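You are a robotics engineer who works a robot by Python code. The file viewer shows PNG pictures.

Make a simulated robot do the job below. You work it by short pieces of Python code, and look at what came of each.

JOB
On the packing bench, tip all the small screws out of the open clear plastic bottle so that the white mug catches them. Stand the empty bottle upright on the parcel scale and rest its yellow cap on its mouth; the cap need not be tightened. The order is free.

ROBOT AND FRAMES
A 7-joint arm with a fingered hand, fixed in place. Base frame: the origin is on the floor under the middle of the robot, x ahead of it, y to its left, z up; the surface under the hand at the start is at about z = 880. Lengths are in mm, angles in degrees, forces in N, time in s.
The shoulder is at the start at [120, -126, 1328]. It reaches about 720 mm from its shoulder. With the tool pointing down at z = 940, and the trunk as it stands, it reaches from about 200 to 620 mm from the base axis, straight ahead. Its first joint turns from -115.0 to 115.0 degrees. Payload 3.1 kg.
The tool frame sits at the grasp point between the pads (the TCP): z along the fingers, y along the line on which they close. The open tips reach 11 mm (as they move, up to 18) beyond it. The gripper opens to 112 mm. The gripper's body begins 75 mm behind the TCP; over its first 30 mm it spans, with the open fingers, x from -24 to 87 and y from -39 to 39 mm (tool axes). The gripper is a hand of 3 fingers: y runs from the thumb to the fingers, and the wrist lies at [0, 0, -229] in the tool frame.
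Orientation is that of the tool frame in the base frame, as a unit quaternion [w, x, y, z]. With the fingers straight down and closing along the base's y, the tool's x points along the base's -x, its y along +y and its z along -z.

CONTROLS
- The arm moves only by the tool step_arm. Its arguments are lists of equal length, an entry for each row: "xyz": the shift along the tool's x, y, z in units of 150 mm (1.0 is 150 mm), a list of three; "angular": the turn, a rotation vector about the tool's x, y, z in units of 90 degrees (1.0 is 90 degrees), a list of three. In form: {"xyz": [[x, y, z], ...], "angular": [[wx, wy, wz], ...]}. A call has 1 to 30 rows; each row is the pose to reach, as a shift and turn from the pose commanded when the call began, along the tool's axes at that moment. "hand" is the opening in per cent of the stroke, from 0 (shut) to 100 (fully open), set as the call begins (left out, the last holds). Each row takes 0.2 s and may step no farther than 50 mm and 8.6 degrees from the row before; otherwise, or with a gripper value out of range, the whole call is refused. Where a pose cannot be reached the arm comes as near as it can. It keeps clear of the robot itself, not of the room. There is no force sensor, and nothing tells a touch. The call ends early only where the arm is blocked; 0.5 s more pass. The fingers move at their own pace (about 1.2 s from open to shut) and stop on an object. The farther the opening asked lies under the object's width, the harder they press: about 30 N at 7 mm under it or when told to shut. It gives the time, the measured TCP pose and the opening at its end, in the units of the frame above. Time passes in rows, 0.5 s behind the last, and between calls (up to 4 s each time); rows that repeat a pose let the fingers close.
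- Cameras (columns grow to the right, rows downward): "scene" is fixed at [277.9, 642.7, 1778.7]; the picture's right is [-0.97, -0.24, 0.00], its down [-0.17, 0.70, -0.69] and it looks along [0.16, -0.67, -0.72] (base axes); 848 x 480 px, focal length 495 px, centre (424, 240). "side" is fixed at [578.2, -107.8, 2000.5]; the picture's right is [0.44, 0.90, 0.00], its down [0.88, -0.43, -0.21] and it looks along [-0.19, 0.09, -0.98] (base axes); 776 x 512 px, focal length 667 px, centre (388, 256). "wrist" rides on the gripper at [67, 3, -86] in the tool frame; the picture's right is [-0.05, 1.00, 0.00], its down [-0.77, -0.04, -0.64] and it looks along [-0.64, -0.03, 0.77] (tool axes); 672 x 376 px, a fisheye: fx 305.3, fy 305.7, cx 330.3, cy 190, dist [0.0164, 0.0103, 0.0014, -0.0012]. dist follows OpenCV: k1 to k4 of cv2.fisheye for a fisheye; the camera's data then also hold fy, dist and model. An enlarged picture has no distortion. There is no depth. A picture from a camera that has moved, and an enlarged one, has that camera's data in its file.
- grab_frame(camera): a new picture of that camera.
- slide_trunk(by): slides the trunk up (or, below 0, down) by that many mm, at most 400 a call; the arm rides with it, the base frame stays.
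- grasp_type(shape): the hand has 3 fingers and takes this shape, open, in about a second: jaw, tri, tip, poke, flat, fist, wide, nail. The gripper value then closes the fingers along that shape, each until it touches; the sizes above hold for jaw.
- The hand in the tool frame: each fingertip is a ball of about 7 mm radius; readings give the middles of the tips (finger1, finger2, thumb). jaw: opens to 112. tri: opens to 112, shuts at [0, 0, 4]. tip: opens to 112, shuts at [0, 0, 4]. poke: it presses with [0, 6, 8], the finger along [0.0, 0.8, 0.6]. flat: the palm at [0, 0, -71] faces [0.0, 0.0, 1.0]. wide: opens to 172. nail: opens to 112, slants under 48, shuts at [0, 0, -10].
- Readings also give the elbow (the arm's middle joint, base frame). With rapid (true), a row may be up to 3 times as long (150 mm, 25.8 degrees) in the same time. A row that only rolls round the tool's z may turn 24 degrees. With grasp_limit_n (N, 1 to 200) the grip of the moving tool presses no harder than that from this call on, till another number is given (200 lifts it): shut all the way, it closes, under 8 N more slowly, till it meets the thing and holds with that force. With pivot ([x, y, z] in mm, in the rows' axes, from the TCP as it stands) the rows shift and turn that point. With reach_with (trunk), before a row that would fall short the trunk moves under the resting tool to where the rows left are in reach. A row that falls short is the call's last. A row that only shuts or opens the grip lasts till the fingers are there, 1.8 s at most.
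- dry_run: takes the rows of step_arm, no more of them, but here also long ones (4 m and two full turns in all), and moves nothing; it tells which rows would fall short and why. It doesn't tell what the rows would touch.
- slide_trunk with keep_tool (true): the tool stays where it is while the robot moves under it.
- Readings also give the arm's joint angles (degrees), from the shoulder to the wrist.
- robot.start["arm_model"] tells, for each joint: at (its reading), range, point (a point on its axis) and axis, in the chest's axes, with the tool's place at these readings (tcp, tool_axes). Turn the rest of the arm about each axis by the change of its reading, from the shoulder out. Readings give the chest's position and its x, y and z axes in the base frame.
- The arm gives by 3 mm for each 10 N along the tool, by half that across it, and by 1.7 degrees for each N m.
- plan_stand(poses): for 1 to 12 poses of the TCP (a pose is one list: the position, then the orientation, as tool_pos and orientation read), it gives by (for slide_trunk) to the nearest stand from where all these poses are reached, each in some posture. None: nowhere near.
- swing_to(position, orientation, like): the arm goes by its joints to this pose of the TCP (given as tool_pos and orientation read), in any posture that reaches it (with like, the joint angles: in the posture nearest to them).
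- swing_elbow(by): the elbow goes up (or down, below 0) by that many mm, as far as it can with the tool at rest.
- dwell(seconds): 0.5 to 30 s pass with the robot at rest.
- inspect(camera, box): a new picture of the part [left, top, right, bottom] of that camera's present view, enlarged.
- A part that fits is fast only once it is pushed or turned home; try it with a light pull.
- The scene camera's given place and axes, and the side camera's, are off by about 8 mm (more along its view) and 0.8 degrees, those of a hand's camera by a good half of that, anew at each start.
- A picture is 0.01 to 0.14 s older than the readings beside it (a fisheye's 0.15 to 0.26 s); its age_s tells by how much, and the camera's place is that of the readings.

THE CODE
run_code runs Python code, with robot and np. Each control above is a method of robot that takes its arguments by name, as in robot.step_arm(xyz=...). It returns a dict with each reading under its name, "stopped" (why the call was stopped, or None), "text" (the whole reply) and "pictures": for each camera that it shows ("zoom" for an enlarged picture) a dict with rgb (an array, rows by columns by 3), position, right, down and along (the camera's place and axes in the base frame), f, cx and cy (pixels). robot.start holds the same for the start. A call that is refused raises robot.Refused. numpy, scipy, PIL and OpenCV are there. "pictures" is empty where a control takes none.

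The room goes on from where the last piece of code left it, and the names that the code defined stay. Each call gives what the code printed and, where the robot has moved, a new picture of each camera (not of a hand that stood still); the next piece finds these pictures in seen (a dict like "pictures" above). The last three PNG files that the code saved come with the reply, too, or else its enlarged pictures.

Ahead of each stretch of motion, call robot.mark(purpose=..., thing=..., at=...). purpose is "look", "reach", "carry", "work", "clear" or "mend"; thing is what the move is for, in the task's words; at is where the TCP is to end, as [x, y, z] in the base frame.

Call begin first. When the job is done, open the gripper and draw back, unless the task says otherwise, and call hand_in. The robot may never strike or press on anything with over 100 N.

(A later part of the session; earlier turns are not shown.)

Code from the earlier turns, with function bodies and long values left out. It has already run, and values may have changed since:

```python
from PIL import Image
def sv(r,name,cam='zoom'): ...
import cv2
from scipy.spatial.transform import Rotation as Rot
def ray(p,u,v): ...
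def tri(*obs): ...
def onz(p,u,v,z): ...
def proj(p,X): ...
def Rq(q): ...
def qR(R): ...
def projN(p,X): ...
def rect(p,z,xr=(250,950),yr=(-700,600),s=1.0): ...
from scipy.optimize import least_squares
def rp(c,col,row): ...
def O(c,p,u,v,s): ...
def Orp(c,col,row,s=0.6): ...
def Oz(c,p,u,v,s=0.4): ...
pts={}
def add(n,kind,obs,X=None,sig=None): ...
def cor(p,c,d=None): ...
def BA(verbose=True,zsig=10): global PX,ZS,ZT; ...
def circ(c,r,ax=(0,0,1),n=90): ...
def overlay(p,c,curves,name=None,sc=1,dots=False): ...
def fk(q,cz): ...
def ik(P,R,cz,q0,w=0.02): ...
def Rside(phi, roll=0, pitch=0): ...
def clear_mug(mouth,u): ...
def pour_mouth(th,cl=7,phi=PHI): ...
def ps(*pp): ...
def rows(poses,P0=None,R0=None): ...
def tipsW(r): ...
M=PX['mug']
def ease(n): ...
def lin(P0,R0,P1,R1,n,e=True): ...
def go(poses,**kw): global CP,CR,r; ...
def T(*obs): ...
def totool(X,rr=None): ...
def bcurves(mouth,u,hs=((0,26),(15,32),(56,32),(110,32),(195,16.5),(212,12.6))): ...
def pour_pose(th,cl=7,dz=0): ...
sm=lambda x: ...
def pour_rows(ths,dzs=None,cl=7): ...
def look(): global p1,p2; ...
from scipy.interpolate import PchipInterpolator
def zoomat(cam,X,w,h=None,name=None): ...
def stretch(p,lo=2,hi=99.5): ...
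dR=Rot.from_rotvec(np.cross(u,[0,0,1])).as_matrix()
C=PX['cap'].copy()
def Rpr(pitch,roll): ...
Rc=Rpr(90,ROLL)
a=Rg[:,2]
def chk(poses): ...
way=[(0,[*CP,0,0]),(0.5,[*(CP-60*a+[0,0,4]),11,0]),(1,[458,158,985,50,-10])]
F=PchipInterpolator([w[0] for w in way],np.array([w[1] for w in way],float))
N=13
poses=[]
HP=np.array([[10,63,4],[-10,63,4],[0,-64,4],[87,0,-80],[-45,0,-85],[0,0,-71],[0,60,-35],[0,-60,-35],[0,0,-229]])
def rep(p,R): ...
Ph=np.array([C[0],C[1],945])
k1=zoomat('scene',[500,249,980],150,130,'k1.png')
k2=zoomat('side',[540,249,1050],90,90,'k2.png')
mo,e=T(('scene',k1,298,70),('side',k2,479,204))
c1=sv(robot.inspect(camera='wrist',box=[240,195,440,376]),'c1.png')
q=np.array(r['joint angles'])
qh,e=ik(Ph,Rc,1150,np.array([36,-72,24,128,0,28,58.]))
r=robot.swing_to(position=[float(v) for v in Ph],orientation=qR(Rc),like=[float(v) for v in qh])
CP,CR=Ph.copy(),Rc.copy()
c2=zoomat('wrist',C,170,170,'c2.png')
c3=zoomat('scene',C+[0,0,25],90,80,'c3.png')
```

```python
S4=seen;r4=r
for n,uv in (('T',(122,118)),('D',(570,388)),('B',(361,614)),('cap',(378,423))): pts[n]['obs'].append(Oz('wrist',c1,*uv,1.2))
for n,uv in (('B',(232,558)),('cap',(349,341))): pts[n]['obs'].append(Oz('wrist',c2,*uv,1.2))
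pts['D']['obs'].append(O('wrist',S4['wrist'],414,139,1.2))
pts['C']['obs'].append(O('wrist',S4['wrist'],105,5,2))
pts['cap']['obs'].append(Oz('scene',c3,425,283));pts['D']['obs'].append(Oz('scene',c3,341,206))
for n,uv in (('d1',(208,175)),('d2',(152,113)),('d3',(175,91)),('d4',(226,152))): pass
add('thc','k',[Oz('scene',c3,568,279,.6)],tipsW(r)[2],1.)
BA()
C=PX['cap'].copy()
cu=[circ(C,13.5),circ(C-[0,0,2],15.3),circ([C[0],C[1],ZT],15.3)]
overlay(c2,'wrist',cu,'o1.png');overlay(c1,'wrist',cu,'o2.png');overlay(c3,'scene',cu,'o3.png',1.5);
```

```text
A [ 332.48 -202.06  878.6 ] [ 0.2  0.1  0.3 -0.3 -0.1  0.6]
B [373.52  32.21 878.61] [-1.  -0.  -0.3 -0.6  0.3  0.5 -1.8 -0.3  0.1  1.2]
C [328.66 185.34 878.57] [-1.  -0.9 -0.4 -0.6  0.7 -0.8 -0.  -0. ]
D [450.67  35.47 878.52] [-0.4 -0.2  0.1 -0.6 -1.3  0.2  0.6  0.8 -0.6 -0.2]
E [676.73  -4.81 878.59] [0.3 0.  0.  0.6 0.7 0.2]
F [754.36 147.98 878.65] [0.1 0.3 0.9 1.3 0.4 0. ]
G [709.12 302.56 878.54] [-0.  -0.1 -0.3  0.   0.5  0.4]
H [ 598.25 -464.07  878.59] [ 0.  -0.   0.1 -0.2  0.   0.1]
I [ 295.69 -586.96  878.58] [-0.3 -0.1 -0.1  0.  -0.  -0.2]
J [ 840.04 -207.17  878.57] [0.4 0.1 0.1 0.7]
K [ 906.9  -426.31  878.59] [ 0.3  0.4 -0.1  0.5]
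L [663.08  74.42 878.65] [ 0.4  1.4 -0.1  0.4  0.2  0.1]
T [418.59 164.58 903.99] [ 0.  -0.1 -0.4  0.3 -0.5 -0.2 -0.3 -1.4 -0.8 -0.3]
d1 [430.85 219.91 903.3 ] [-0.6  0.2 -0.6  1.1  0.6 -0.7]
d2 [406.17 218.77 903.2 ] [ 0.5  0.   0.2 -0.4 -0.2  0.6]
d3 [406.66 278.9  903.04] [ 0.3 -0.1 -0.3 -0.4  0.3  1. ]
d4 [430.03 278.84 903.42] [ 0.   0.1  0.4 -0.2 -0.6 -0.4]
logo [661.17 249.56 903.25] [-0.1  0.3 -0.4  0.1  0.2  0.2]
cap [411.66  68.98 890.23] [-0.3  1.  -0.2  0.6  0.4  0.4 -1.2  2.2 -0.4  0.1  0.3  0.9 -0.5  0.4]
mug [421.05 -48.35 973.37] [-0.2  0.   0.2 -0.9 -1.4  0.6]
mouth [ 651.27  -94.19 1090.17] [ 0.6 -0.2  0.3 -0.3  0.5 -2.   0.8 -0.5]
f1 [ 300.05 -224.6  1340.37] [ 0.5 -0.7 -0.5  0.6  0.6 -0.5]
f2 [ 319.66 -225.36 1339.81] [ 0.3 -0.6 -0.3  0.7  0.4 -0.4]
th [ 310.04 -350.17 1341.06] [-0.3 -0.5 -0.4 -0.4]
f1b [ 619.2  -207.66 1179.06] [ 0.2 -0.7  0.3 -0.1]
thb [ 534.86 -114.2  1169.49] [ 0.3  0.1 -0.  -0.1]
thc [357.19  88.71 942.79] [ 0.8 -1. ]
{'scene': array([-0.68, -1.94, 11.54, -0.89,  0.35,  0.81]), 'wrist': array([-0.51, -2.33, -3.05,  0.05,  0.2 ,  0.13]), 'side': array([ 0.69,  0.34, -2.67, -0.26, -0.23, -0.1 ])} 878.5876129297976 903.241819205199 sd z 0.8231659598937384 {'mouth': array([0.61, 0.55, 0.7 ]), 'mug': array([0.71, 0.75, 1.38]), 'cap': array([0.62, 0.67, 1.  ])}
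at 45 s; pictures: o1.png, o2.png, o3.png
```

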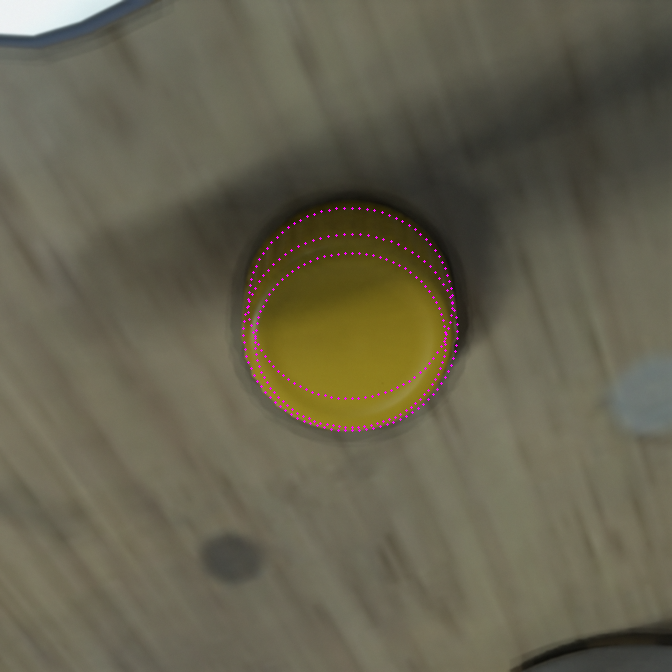

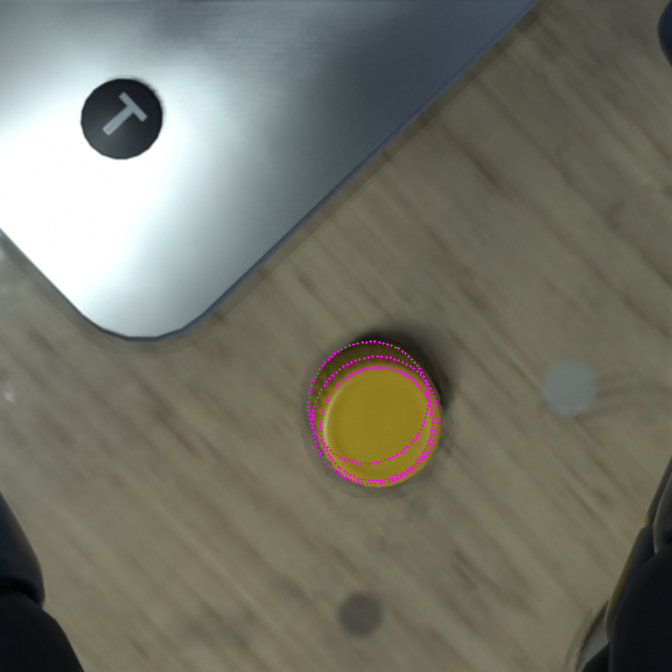

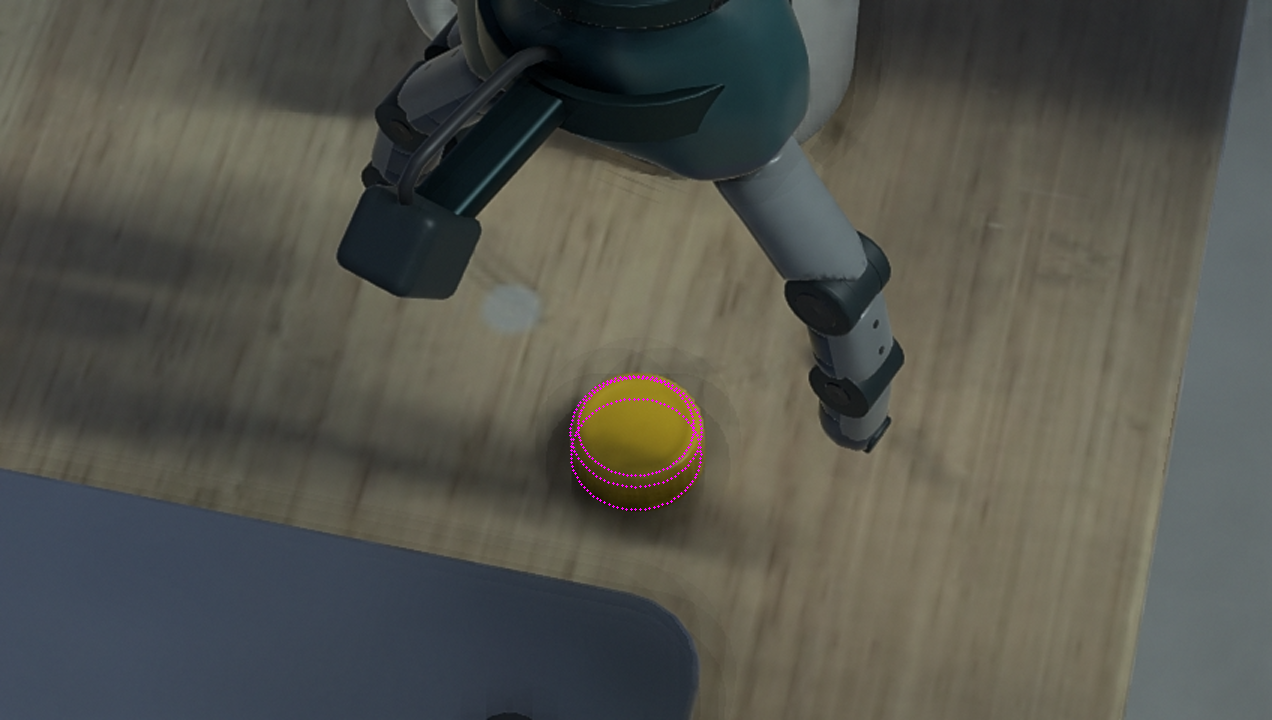

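```python
Pc=np.array([C[0],C[1],891.0])
robot.mark(purpose='reach',thing='yellow cap',at=[float(v) for v in Pc])
go(lin(CP,CR,Pc,Rc,7),hand=44);print(r['fingertips'])
c4=zoomat('wrist',C,200,150,'c4.png');c5=zoomat('scene',C+[0,0,15],85,80,'c5.png')
print(tipsW(r))
```

```text
t 46.9 stopped None pos [412.7, 69.8, 891.1] err [1.04 0.82 0.1 ] rot [ 0.03  0.16 -0.2 ] grip 48.0 q [35.3, -67.4, 35.1, 122.6, 0.3, 22.2, 52.2]
[[9.4, 30.2, 3.8], [-10.3, 31.5, 4.0], [0.2, -32.8, 3.9]]
[array([444.28,  68.19, 887.21]), array([438.69,  49.26, 887.02]), array([381.98,  81.32, 887.29])]
at 47 s; pictures: scene, wrist, side, c4.png, c5.png
```

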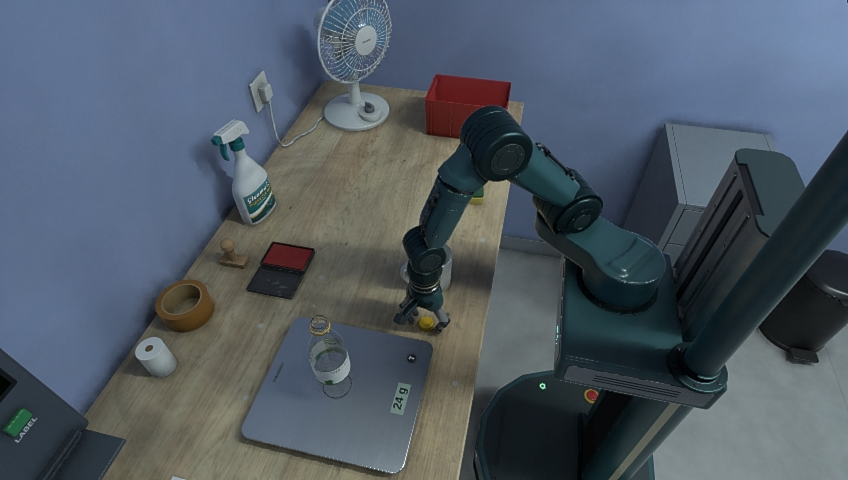

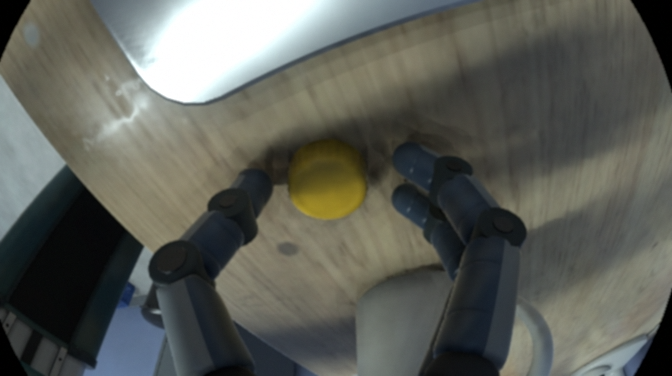

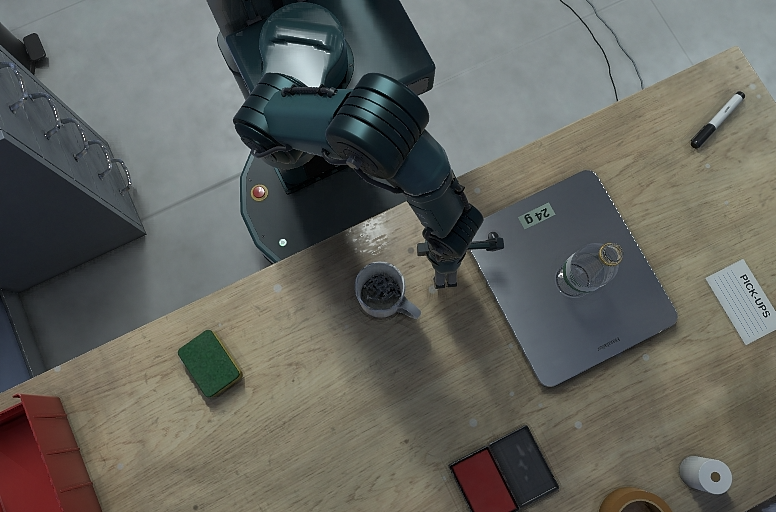

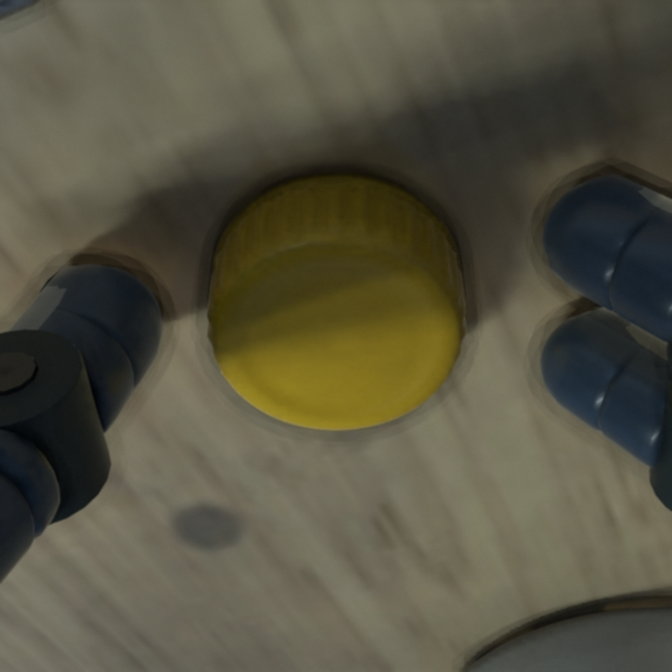

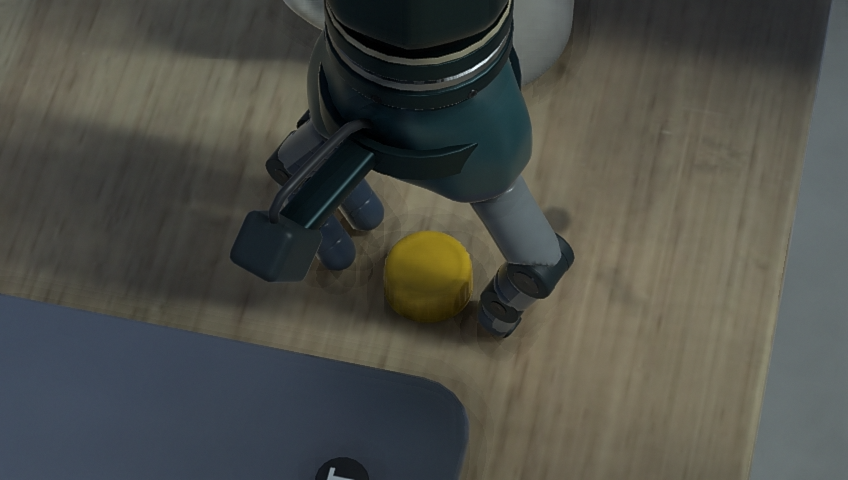

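```python
go([(CP,CR)],hand=0,grasp_limit_n=8);print(r['fingertips'])
rcap=r
c6=zoomat('wrist',C,200,150,'c6.png');c7=zoomat('scene',C+[0,0,15],85,80,'c7.png')
```

```text
t 48.4 stopped None pos [413.0, 69.4, 891.4] err [1.34 0.42 0.4 ] rot [ 0.19  0.13 -0.2 ] grip 24.8 q [35.3, -67.4, 35.0, 122.6, 0.2, 22.2, 52.2]
[[10.4, 20.4, 3.5], [-10.4, 20.5, 3.9], [-0.2, -18.0, 3.2]]
at 48 s; pictures: scene, wrist, side, c6.png, c7.png
```

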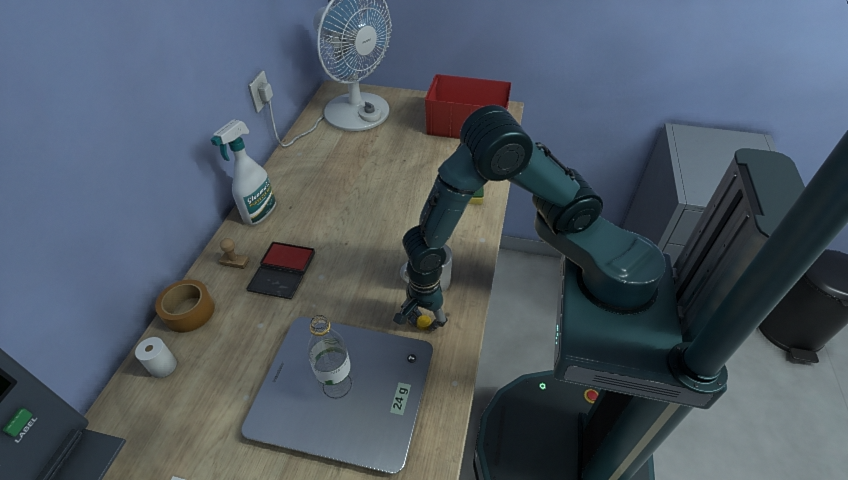

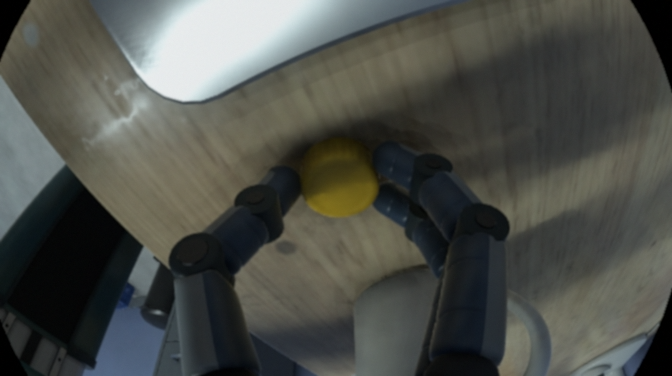

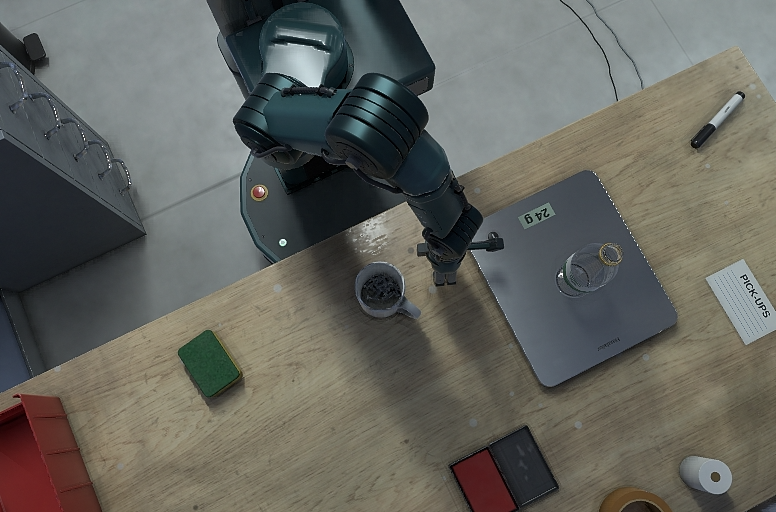

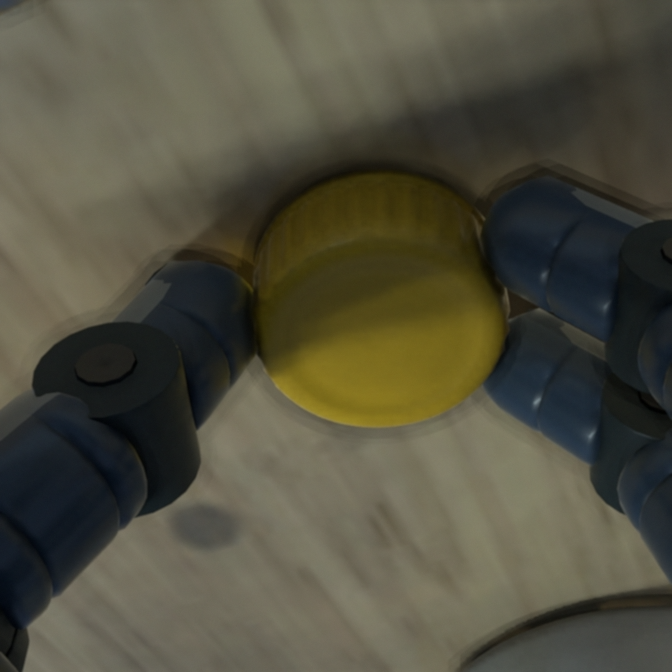

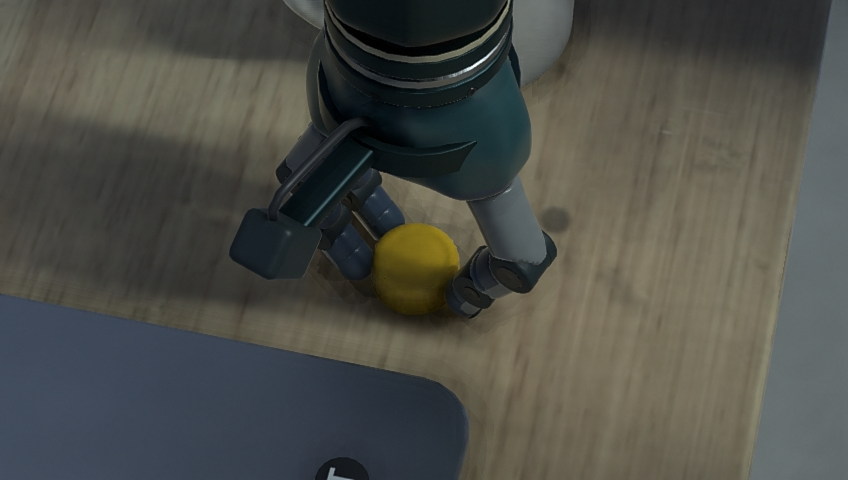

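```python
mo,e=T(('scene',k1,298,70),('side',k2,479,204));print('mouth',mo,e)
cap_t=np.array([0,3.,12.8])
Pm=mo+[0,0,20]-Rc@cap_t
robot.mark(purpose='carry',thing='yellow cap to the mouth of the bottle',at=[float(v) for v in mo-[0,0,3]-Rc@cap_t])
r=robot.slide_trunk(by=235);print(r['text'])
CP=np.array(r['tool_pos'])
assert r['grip_width']>20
N=11;poses=[]
for i in range(1,N+1):
    t=i/N;P=CP+(Pm-CP)*sm(t);P[2]=CP[2]+(Pm[2]-CP[2])*sm(t/0.5);poses.append((P,Rc))
d=robot.dry_run(**rows(poses));print(d['text'])
assert 'every row' in d['text']
go(poses);print(r['fingertips'])
n1=zoomat('wrist',mo+[0,0,15],200,200,'n1.png');n2=zoomat('scene',mo+[0,0,20],80,80,'n2.png');n3=zoomat('side',mo+[0,0,20],86,86,'n3.png')
```

```text
mouth [ 541.67  249.68 1115.49] [0.5, 0.5]
t: 52.0
tool_pos: [411.7, 69.7, 1126.1]
orientation: [-0.002, 0.82, 0.572, -0.002]
grip_width: 24.2
shape: jaw
fingertips: [[10.4, 20.4, 3.5], [-10.3, 21.2, 4.0], [-0.2, -18.0, 3.2]]
joint angles: [36.7, -69.1, 36.1, 121.8, 0.4, 22.2, 52.3]
elbow: [312.1, 6.0, 1552.5]
trunk travel left (down, up): [-960.0, 30.0]
chest position: [1.9, 1.4, 1380.8]
chest axes: [[1.0, 0.0, -0.0014], [0.0, 1.0, -0.0008], [0.0014, 0.0008, 1.0]]
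every row is in reach
fingertips at the last pose, as now bent (base frame): [[562.0, 252.0, 1144.0], [555.0, 234.0, 1143.0], [522.0, 256.0, 1145.0]]
t 54.6 stopped None pos [540.2, 251.0, 1147.3] err [ 1.35  0.3  -0.99] rot [-0.    0.    0.21] grip 24.8 q [2.5, -39.4, 57.5, 67.3, 0.0, 55.0, 56.7]
[[10.4, 20.4, 3.5], [-9.3, 21.3, 3.7], [-0.1, -16.5, 3.0]]
at 55 s; pictures: scene, wrist, side, n1.png, n2.png, n3.png
```

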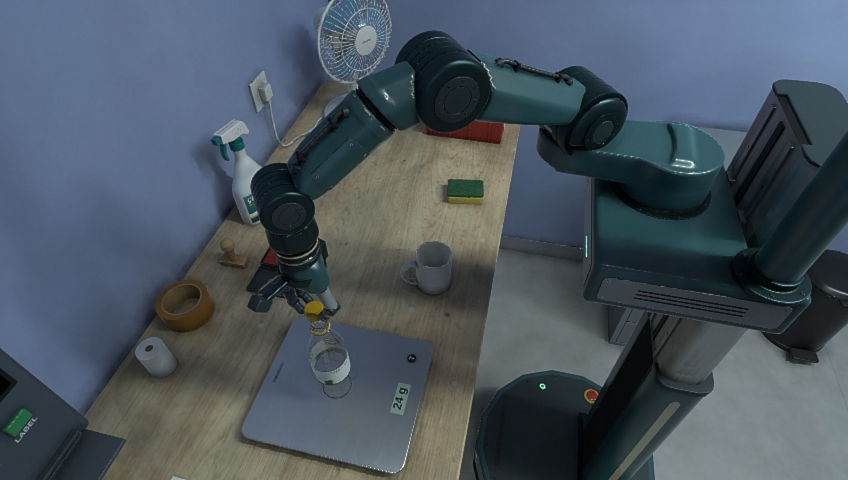

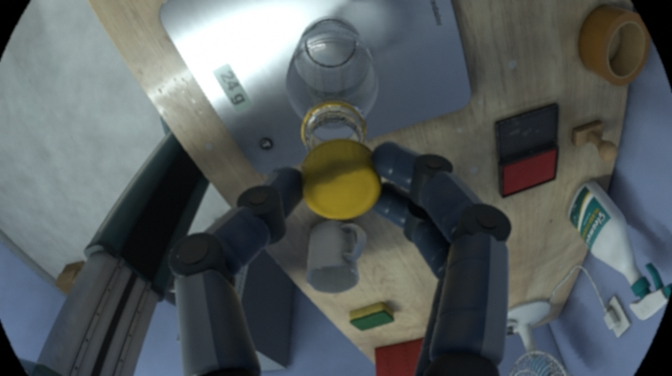

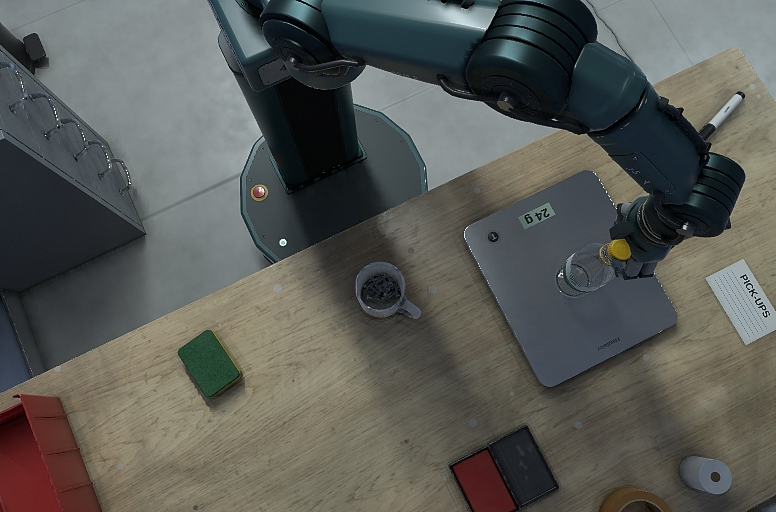

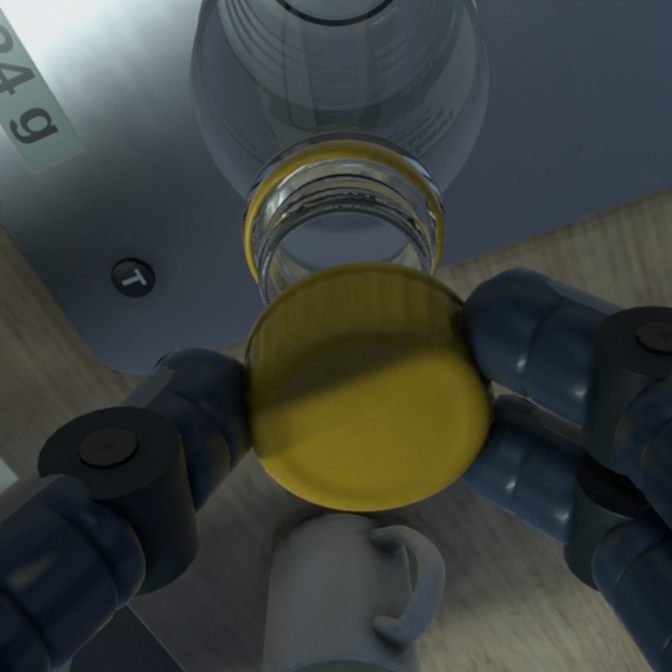

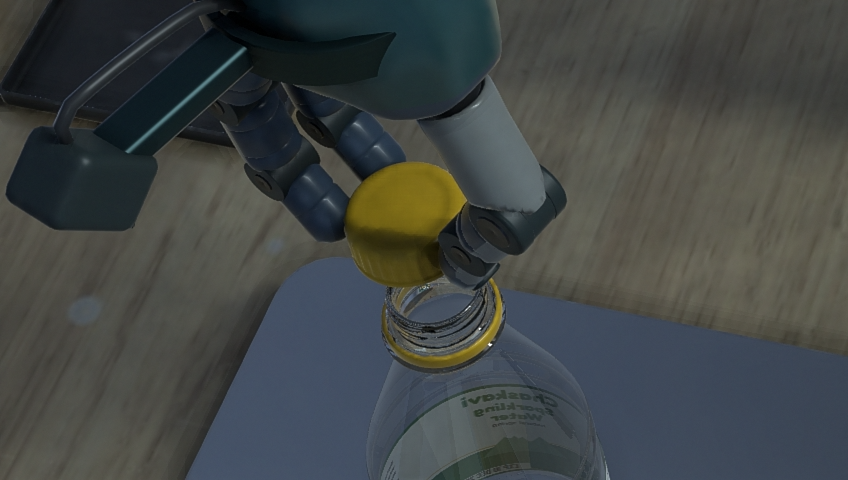

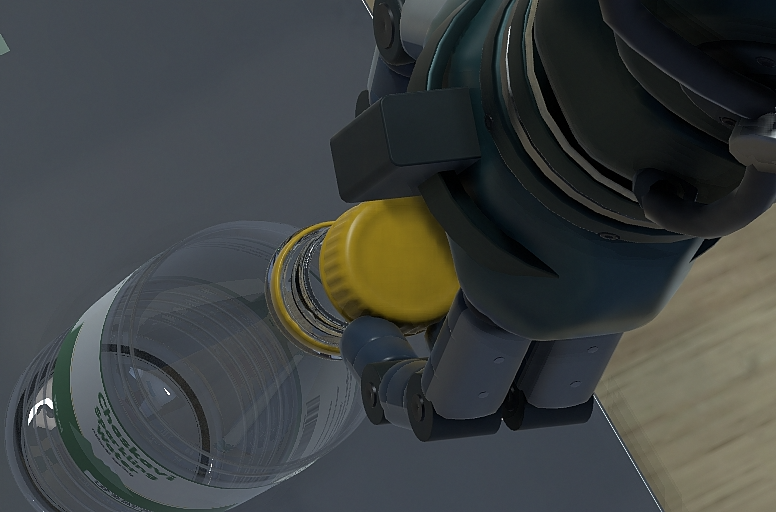

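```python
def capc(cb,n=60): return [circ(cb,15.3,n=n),circ(cb+[0,0,10.5],15.3,n=n),circ(cb+[0,0,12.6],13.3,n=n)]
def neck(mm,n=60): return [circ(mm,12.6,n=n),circ(mm-[0,0,15.5],16.5,n=n)]
def hullres(p,c,curves,P):
    uv=projN(cor(p,c),np.vstack(curves)).astype(np.float32);h=cv2.convexHull(uv)
    return [cv2.pointPolygonTest(h,(float(a),float(b)),True) for a,b in P]
obs=[(n1,'wrist',[(367,263),(300,280),(262,320),(246,375),(255,455),(300,498),(362,511),(430,497),(470,465),(494,405),(430,277)]),
     (n2,'scene',[(410,161),(372,174),(346,213),(347,245),(362,272),(400,287),(445,168)]),
     (n3,'side',[(319,262),(326,232),(345,210),(325,295),(340,315),(420,323),(445,314)])]
def fcap(x):
    return np.concatenate([np.array(hullres(p,c,capc(x,200),P))/ (p['f']/np.linalg.norm(x-p['position'])) for p,c,P in obs])
cb0=np.array(r['tool_pos'])+Rq(r['orientation'])@cap_t
s=least_squares(fcap,cb0,diff_step=None,x_scale=1,jac=lambda x:np.stack([(fcap(x+d)-fcap(x-d))/.4 for d in np.eye(3)*.2],1));cb=s.x
print('pred',cb0,'fit',cb,s.fun.round(1),'tool',totool(cb),'mouth',mo,'offset',cb-mo)
overlay(n1,'wrist',capc(cb)+neck(mo),'o1.png',1.5);overlay(n2,'scene',capc(cb)+neck(mo),'o2.png',1.8);overlay(n3,'side',capc(cb)+neck(mo),'o3.png',1.8);
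```

```text
pred [ 543.02  249.98 1134.5 ] fit [ 544.3   248.16 1135.66] [-1.  -0.6  0.4  0.6  0.9  0.2  0.1 -0.3 -0.4 -1.1 -1.3 -1.  -1.4 -1.1 -2.  -1.2 -0.  -0.3 -0.6 -1.5 -2.1 -0.2  0.4  3.   1.9] tool [-1.29  4.82 11.64] mouth [ 541.67  249.68 1115.49] offset [ 2.63 -1.52 20.17]
at 55 s; pictures: o1.png, o2.png, o3.png
```

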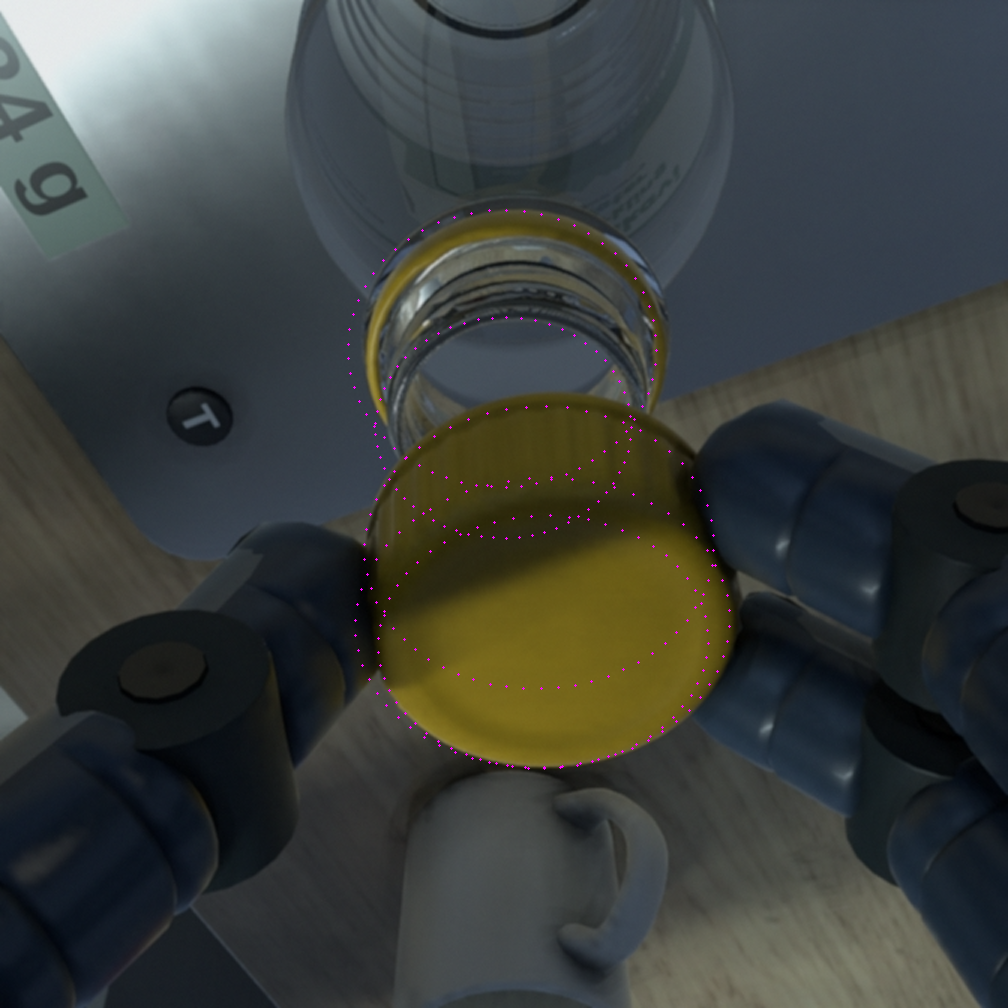

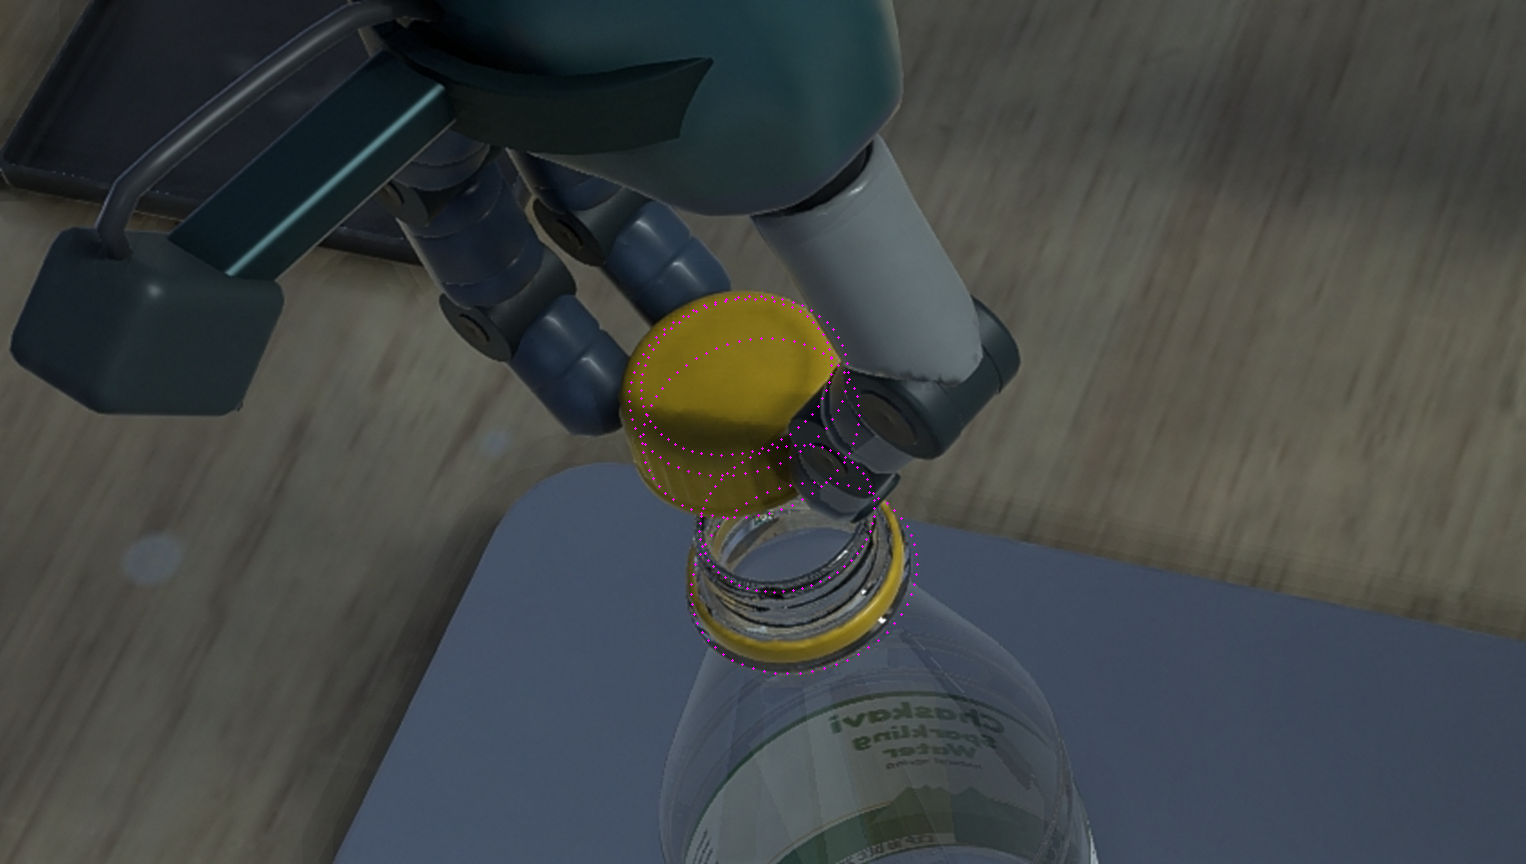

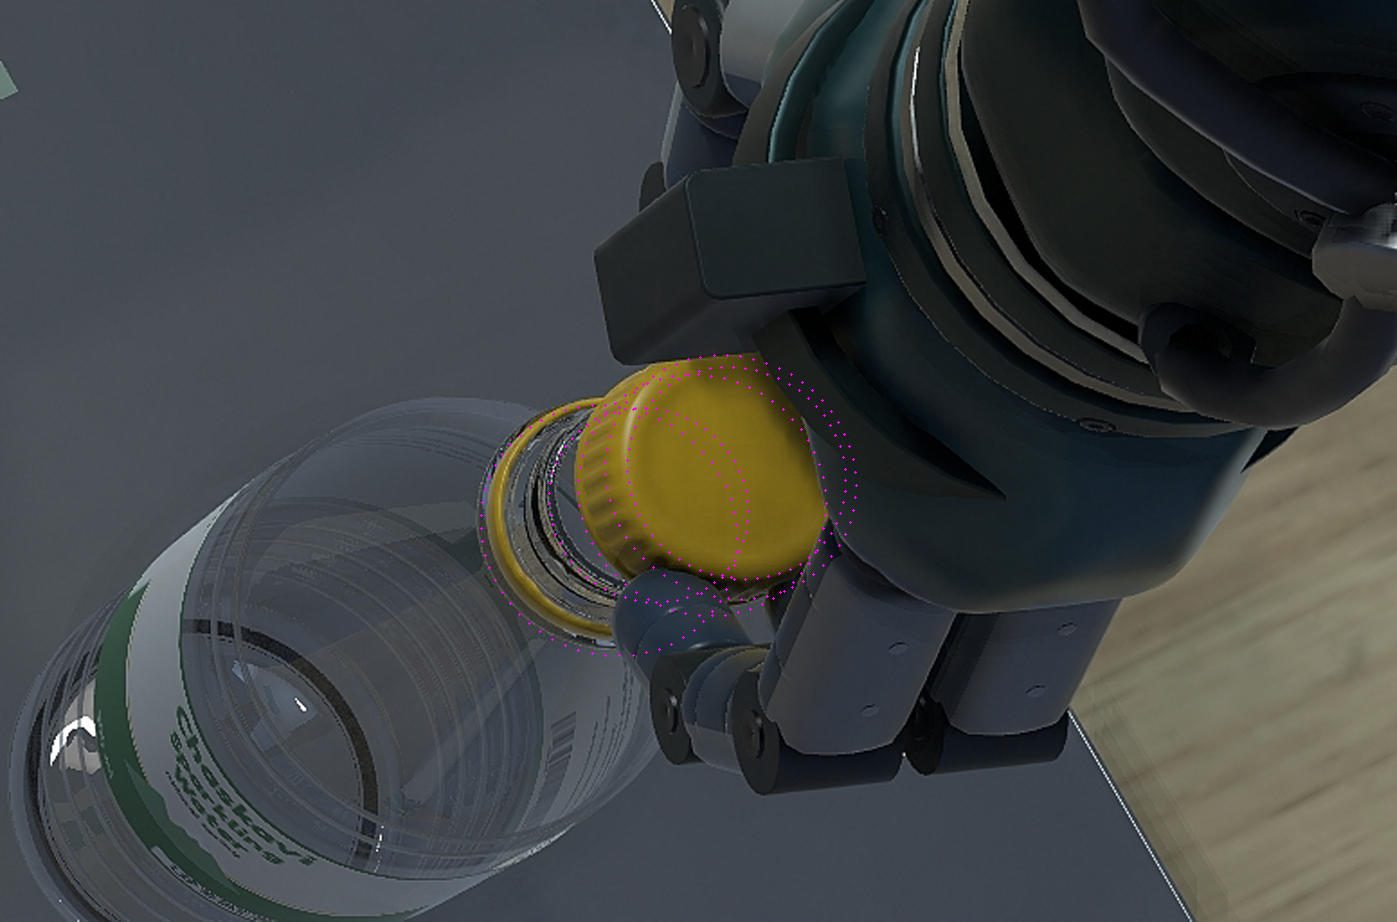

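```python
def crop(p,box,sc,name,g=0.6):
    a=p['rgb'][box[1]:box[3],box[0]:box[2]].astype(float)/255
    a=(np.clip(a*1.2,0,1)**g*255).astype(np.uint8);a=cv2.resize(a,None,fx=sc,fy=sc,interpolation=cv2.INTER_CUBIC)
    Image.fromarray(a).save(name)
bx1=(210,110,530,530);bx2=(310,140,550,390);bx3=(240,170,500,390)
crop(n1,bx1,2.5,'o1.png');crop(n2,bx2,4,'o2.png');crop(n3,bx3,4,'o3.png')
```

```text
at 55 s; pictures: o1.png, o2.png, o3.png
```

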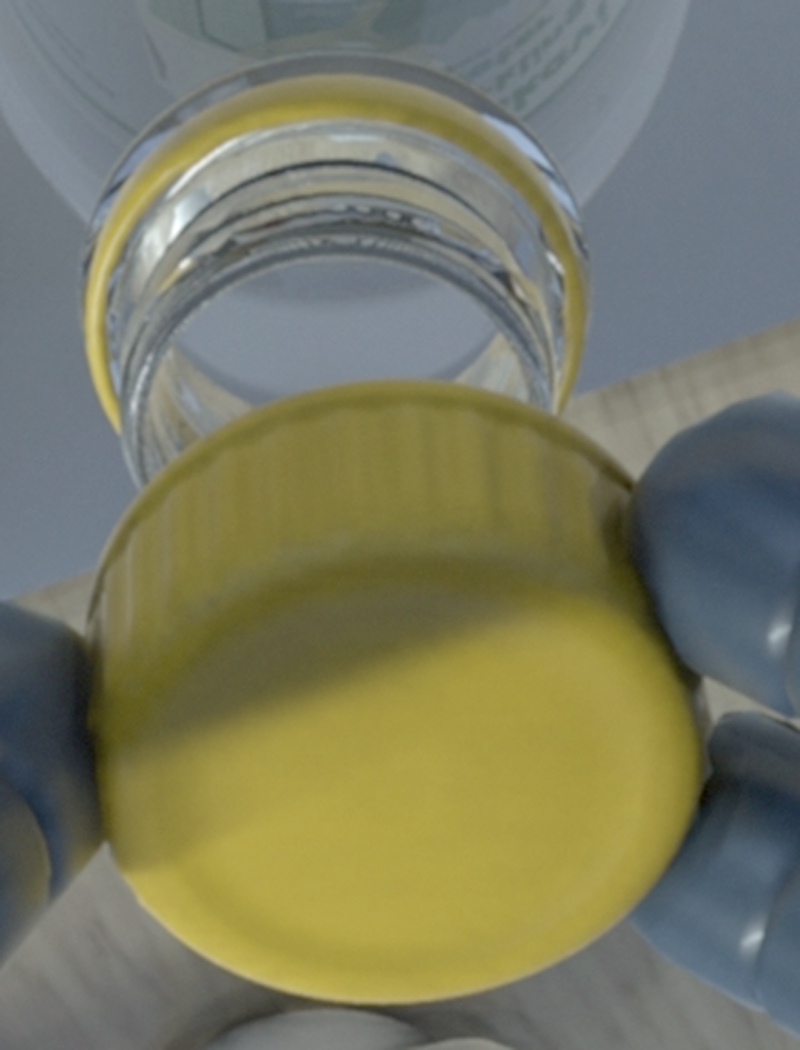

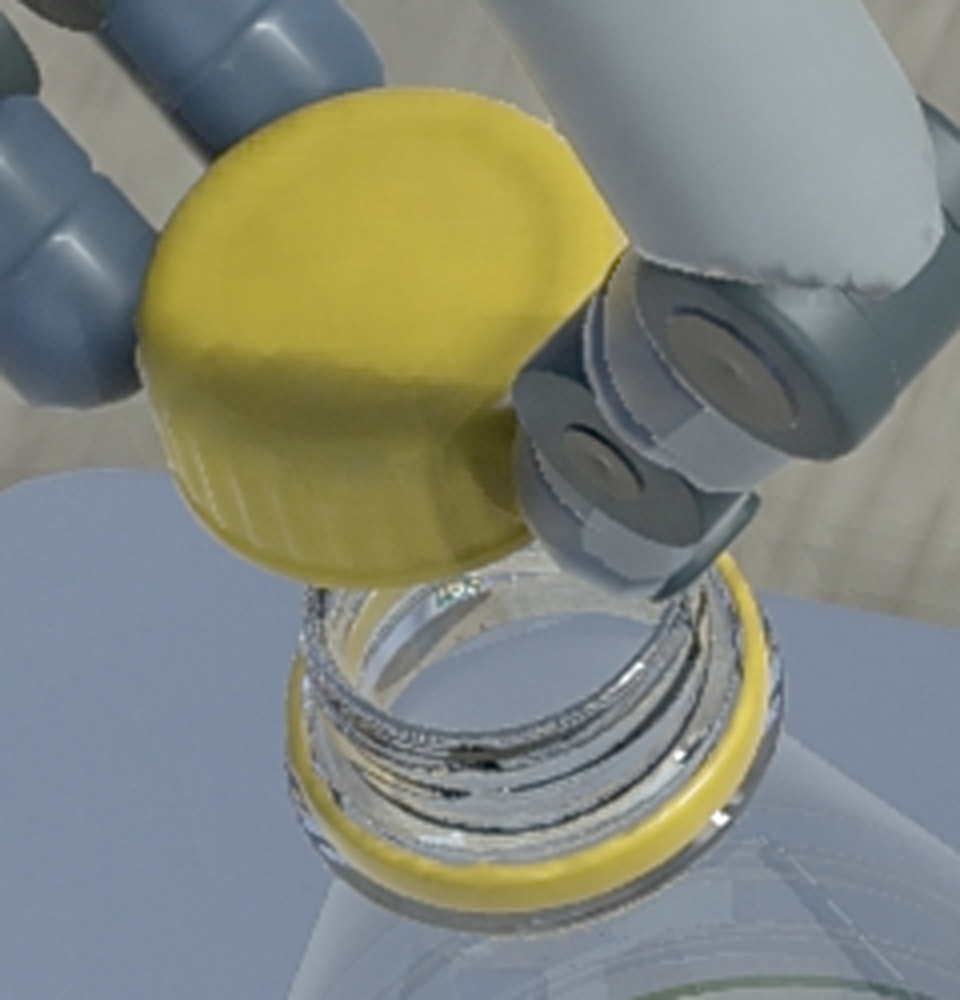

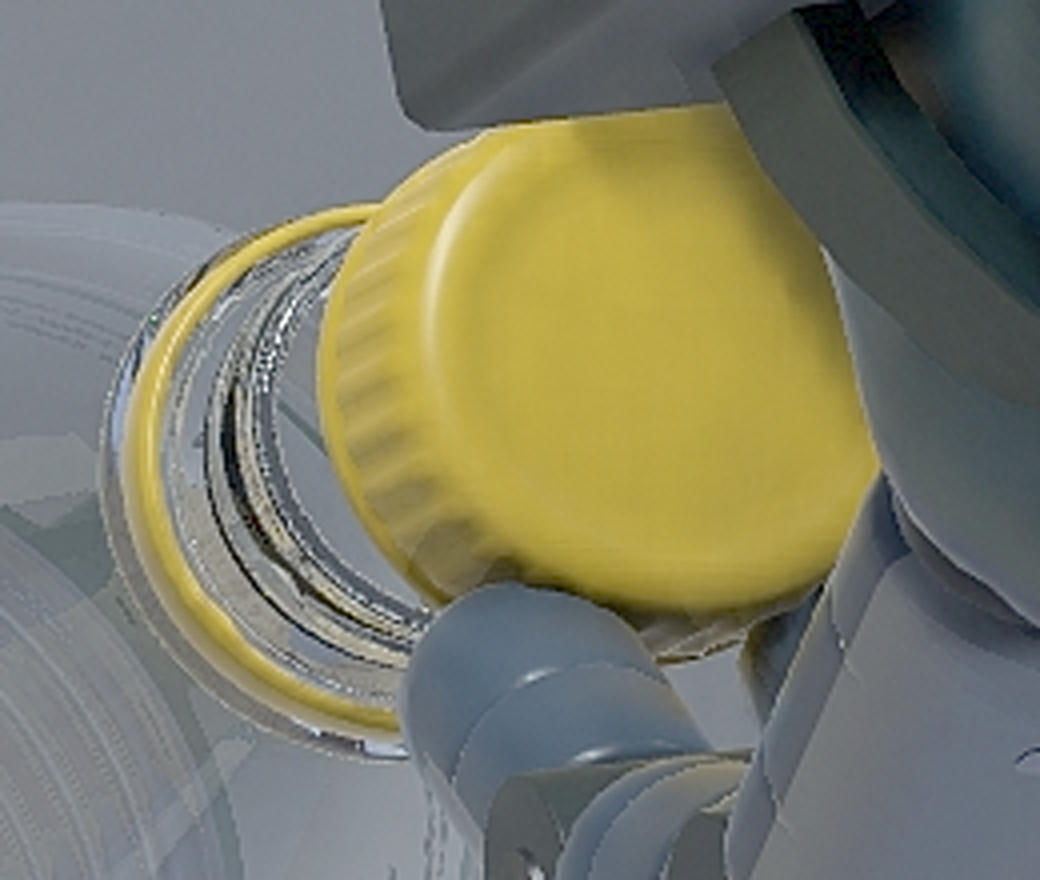

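```python
def un(P,bx,sc): return (np.array(P,float)+.5)/sc-.5+bx[:2]
D=[(n1,'wrist',un([(400,380),(250,410),(140,490),(95,580),(88,630),(110,850),(150,912),(250,978),(390,1004),(520,978),(620,922),(707,720),(560,418),(630,475)],bx1,2.5),un([(340,52),(200,95),(110,180),(81,290),(480,95),(560,175),(592,290)],bx1,2.5)),
   (n2,'scene',un([(420,87),(300,107),(200,177),(140,365),(165,460),(200,522),(280,575),(380,588),(470,570),(530,540),(540,120)],bx2,4),un([(510,938),(400,918),(320,855),(286,760),(640,900),(740,815),(787,700)],bx2,4)),
   (n3,'side',un([(480,135),(390,195),(335,280),(317,370),(335,470),(380,548),(430,600),(680,662),(735,643)],bx3,4),un([(100,460),(125,350),(200,265),(115,560),(175,660),(270,730),(380,760)],bx3,4))]
def model(x):
    cb=x[:3];rc,hc,rf,zf=x[3:7];ax=np.array([x[13],x[14],1.]);ax/=np.linalg.norm(ax)
    return [circ(cb+.5*ax,rc,ax,200),circ(cb+(hc-2)*ax,rc-.2,ax,200),circ(cb+(hc-.6)*ax,rc-.8,ax,200),circ(cb+hc*ax,rc-2.2,ax,200)],[circ([mo[0],mo[1],zf],rf,n=200)]
def fit(x):
    cc,ff=model(x);out=[]
    for i,(p,c,Pc_,Pf) in enumerate(D):
        k=p['f']/np.linalg.norm(mo-p['position']);sh=x[7+2*i:9+2*i]*k
        out+=list(np.array(hullres(p,c,cc,Pc_-sh))/k/.15)+list(np.array(hullres(p,c,ff,Pf-sh))/k/.15)
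    out+=list(x[7:13]/np.array([2,2,.7,.7,.7,.7]))+[(x[4]-12.6)/.7,(x[6]-(mo[2]-15.5))/1.,x[13]/.03,x[14]/.03]
    return np.array(out)
x0=np.array([*cb,15.3,12.6,16.5,mo[2]-15.5,0,0,0,0,0,0,0,0.]);hs=np.array([.1]*13+[.003]*2)
s=least_squares(fit,x0,jac=lambda x:np.stack([(fit(x+np.eye(15)[j]*hs[j])-fit(x-np.eye(15)[j]*hs[j]))/(2*hs[j]) for j in range(15)],1))
print(s.x,'\n',s.fun.round(1));print('sd',np.sqrt(np.diag(np.linalg.inv(s.jac.T@s.jac))))
cb=s.x[:3];print('offset',cb-mo,'tool',totool(cb))
```

```text
[ 544.1   248.69 1135.94   15.71   12.66   16.34 1099.02    1.33   -0.96   -1.19   -0.51   -0.58   -1.1     0.01   -0.01] 
 [-0.  -0.3 -0.6  0.2  0.1  1.6 -0.1 -0.7 -0.9  0.4  0.5  2.5 -0.4  0.9 -1.2  1.5  0.2 -0.4 -0.2 -0.5 -1.5  0.4 -1.1 -0.1 -0.5 -1.6 -1.1 -1.   0.1
  0.9  1.9  0.5 -1.1 -0.1  1.2  0.9  0.1 -0.1 -2.8  0.6 -0.7 -0.9 -1.1 -0.7  0.1 -0.1  0.2  0.5  1.1  0.1  1.2  0.5  0.3  0.4 -0.1  0.7 -0.5 -1.7
 -0.7 -0.8 -1.6  0.1 -1.   0.3 -0.2]
sd [0.07 0.11 0.38 0.05 0.27 0.06 0.39 0.06 0.21 0.09 0.21 0.17 0.1  0.01 0.01]
offset [ 2.43 -0.98 20.45] tool [-0.85  4.45 11.36]
at 55 s; pictures: none, as the robot has not moved
```

```python
xf=s.x.copy();rprev=r;cap_t=totool(cb)
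off=cb-mo
tgt=CP-off+[0,0,3]
poses=[]
for i in range(1,7):
    t=i/6;P=CP+(tgt-CP)*sm(t/0.7);P[2]=CP[2]+(tgt[2]-CP[2])*sm(t);poses.append((P,CR))
go(poses)
print('moved',np.array(r['tool_pos'])-rprev['tool_pos'])
def shots():
    global n1,n2,n3
    n1=zoomat('wrist',mo+[0,0,3],200,200);n2=zoomat('scene',mo+[0,0,20],80,80);n3=zoomat('side',mo+[0,0,20],86,86)
    crop(n1,bx1,2.5,'o1.png');crop(n2,bx2,4,'o2.png');crop(n3,bx3,4,'o3.png')
shots()
```

```text
t 56.1 stopped None pos [537.1, 251.5, 1129.9] err [ 0.69 -0.19 -0.94] rot [ 0.07 -0.09  0.21] grip 24.8 q [2.4, -39.7, 59.6, 67.9, 0.0, 52.2, 57.1]
moved [ -3.1   0.5 -17.4]
at 56 s; pictures: scene, wrist, side, o1.png, o2.png, o3.png
```

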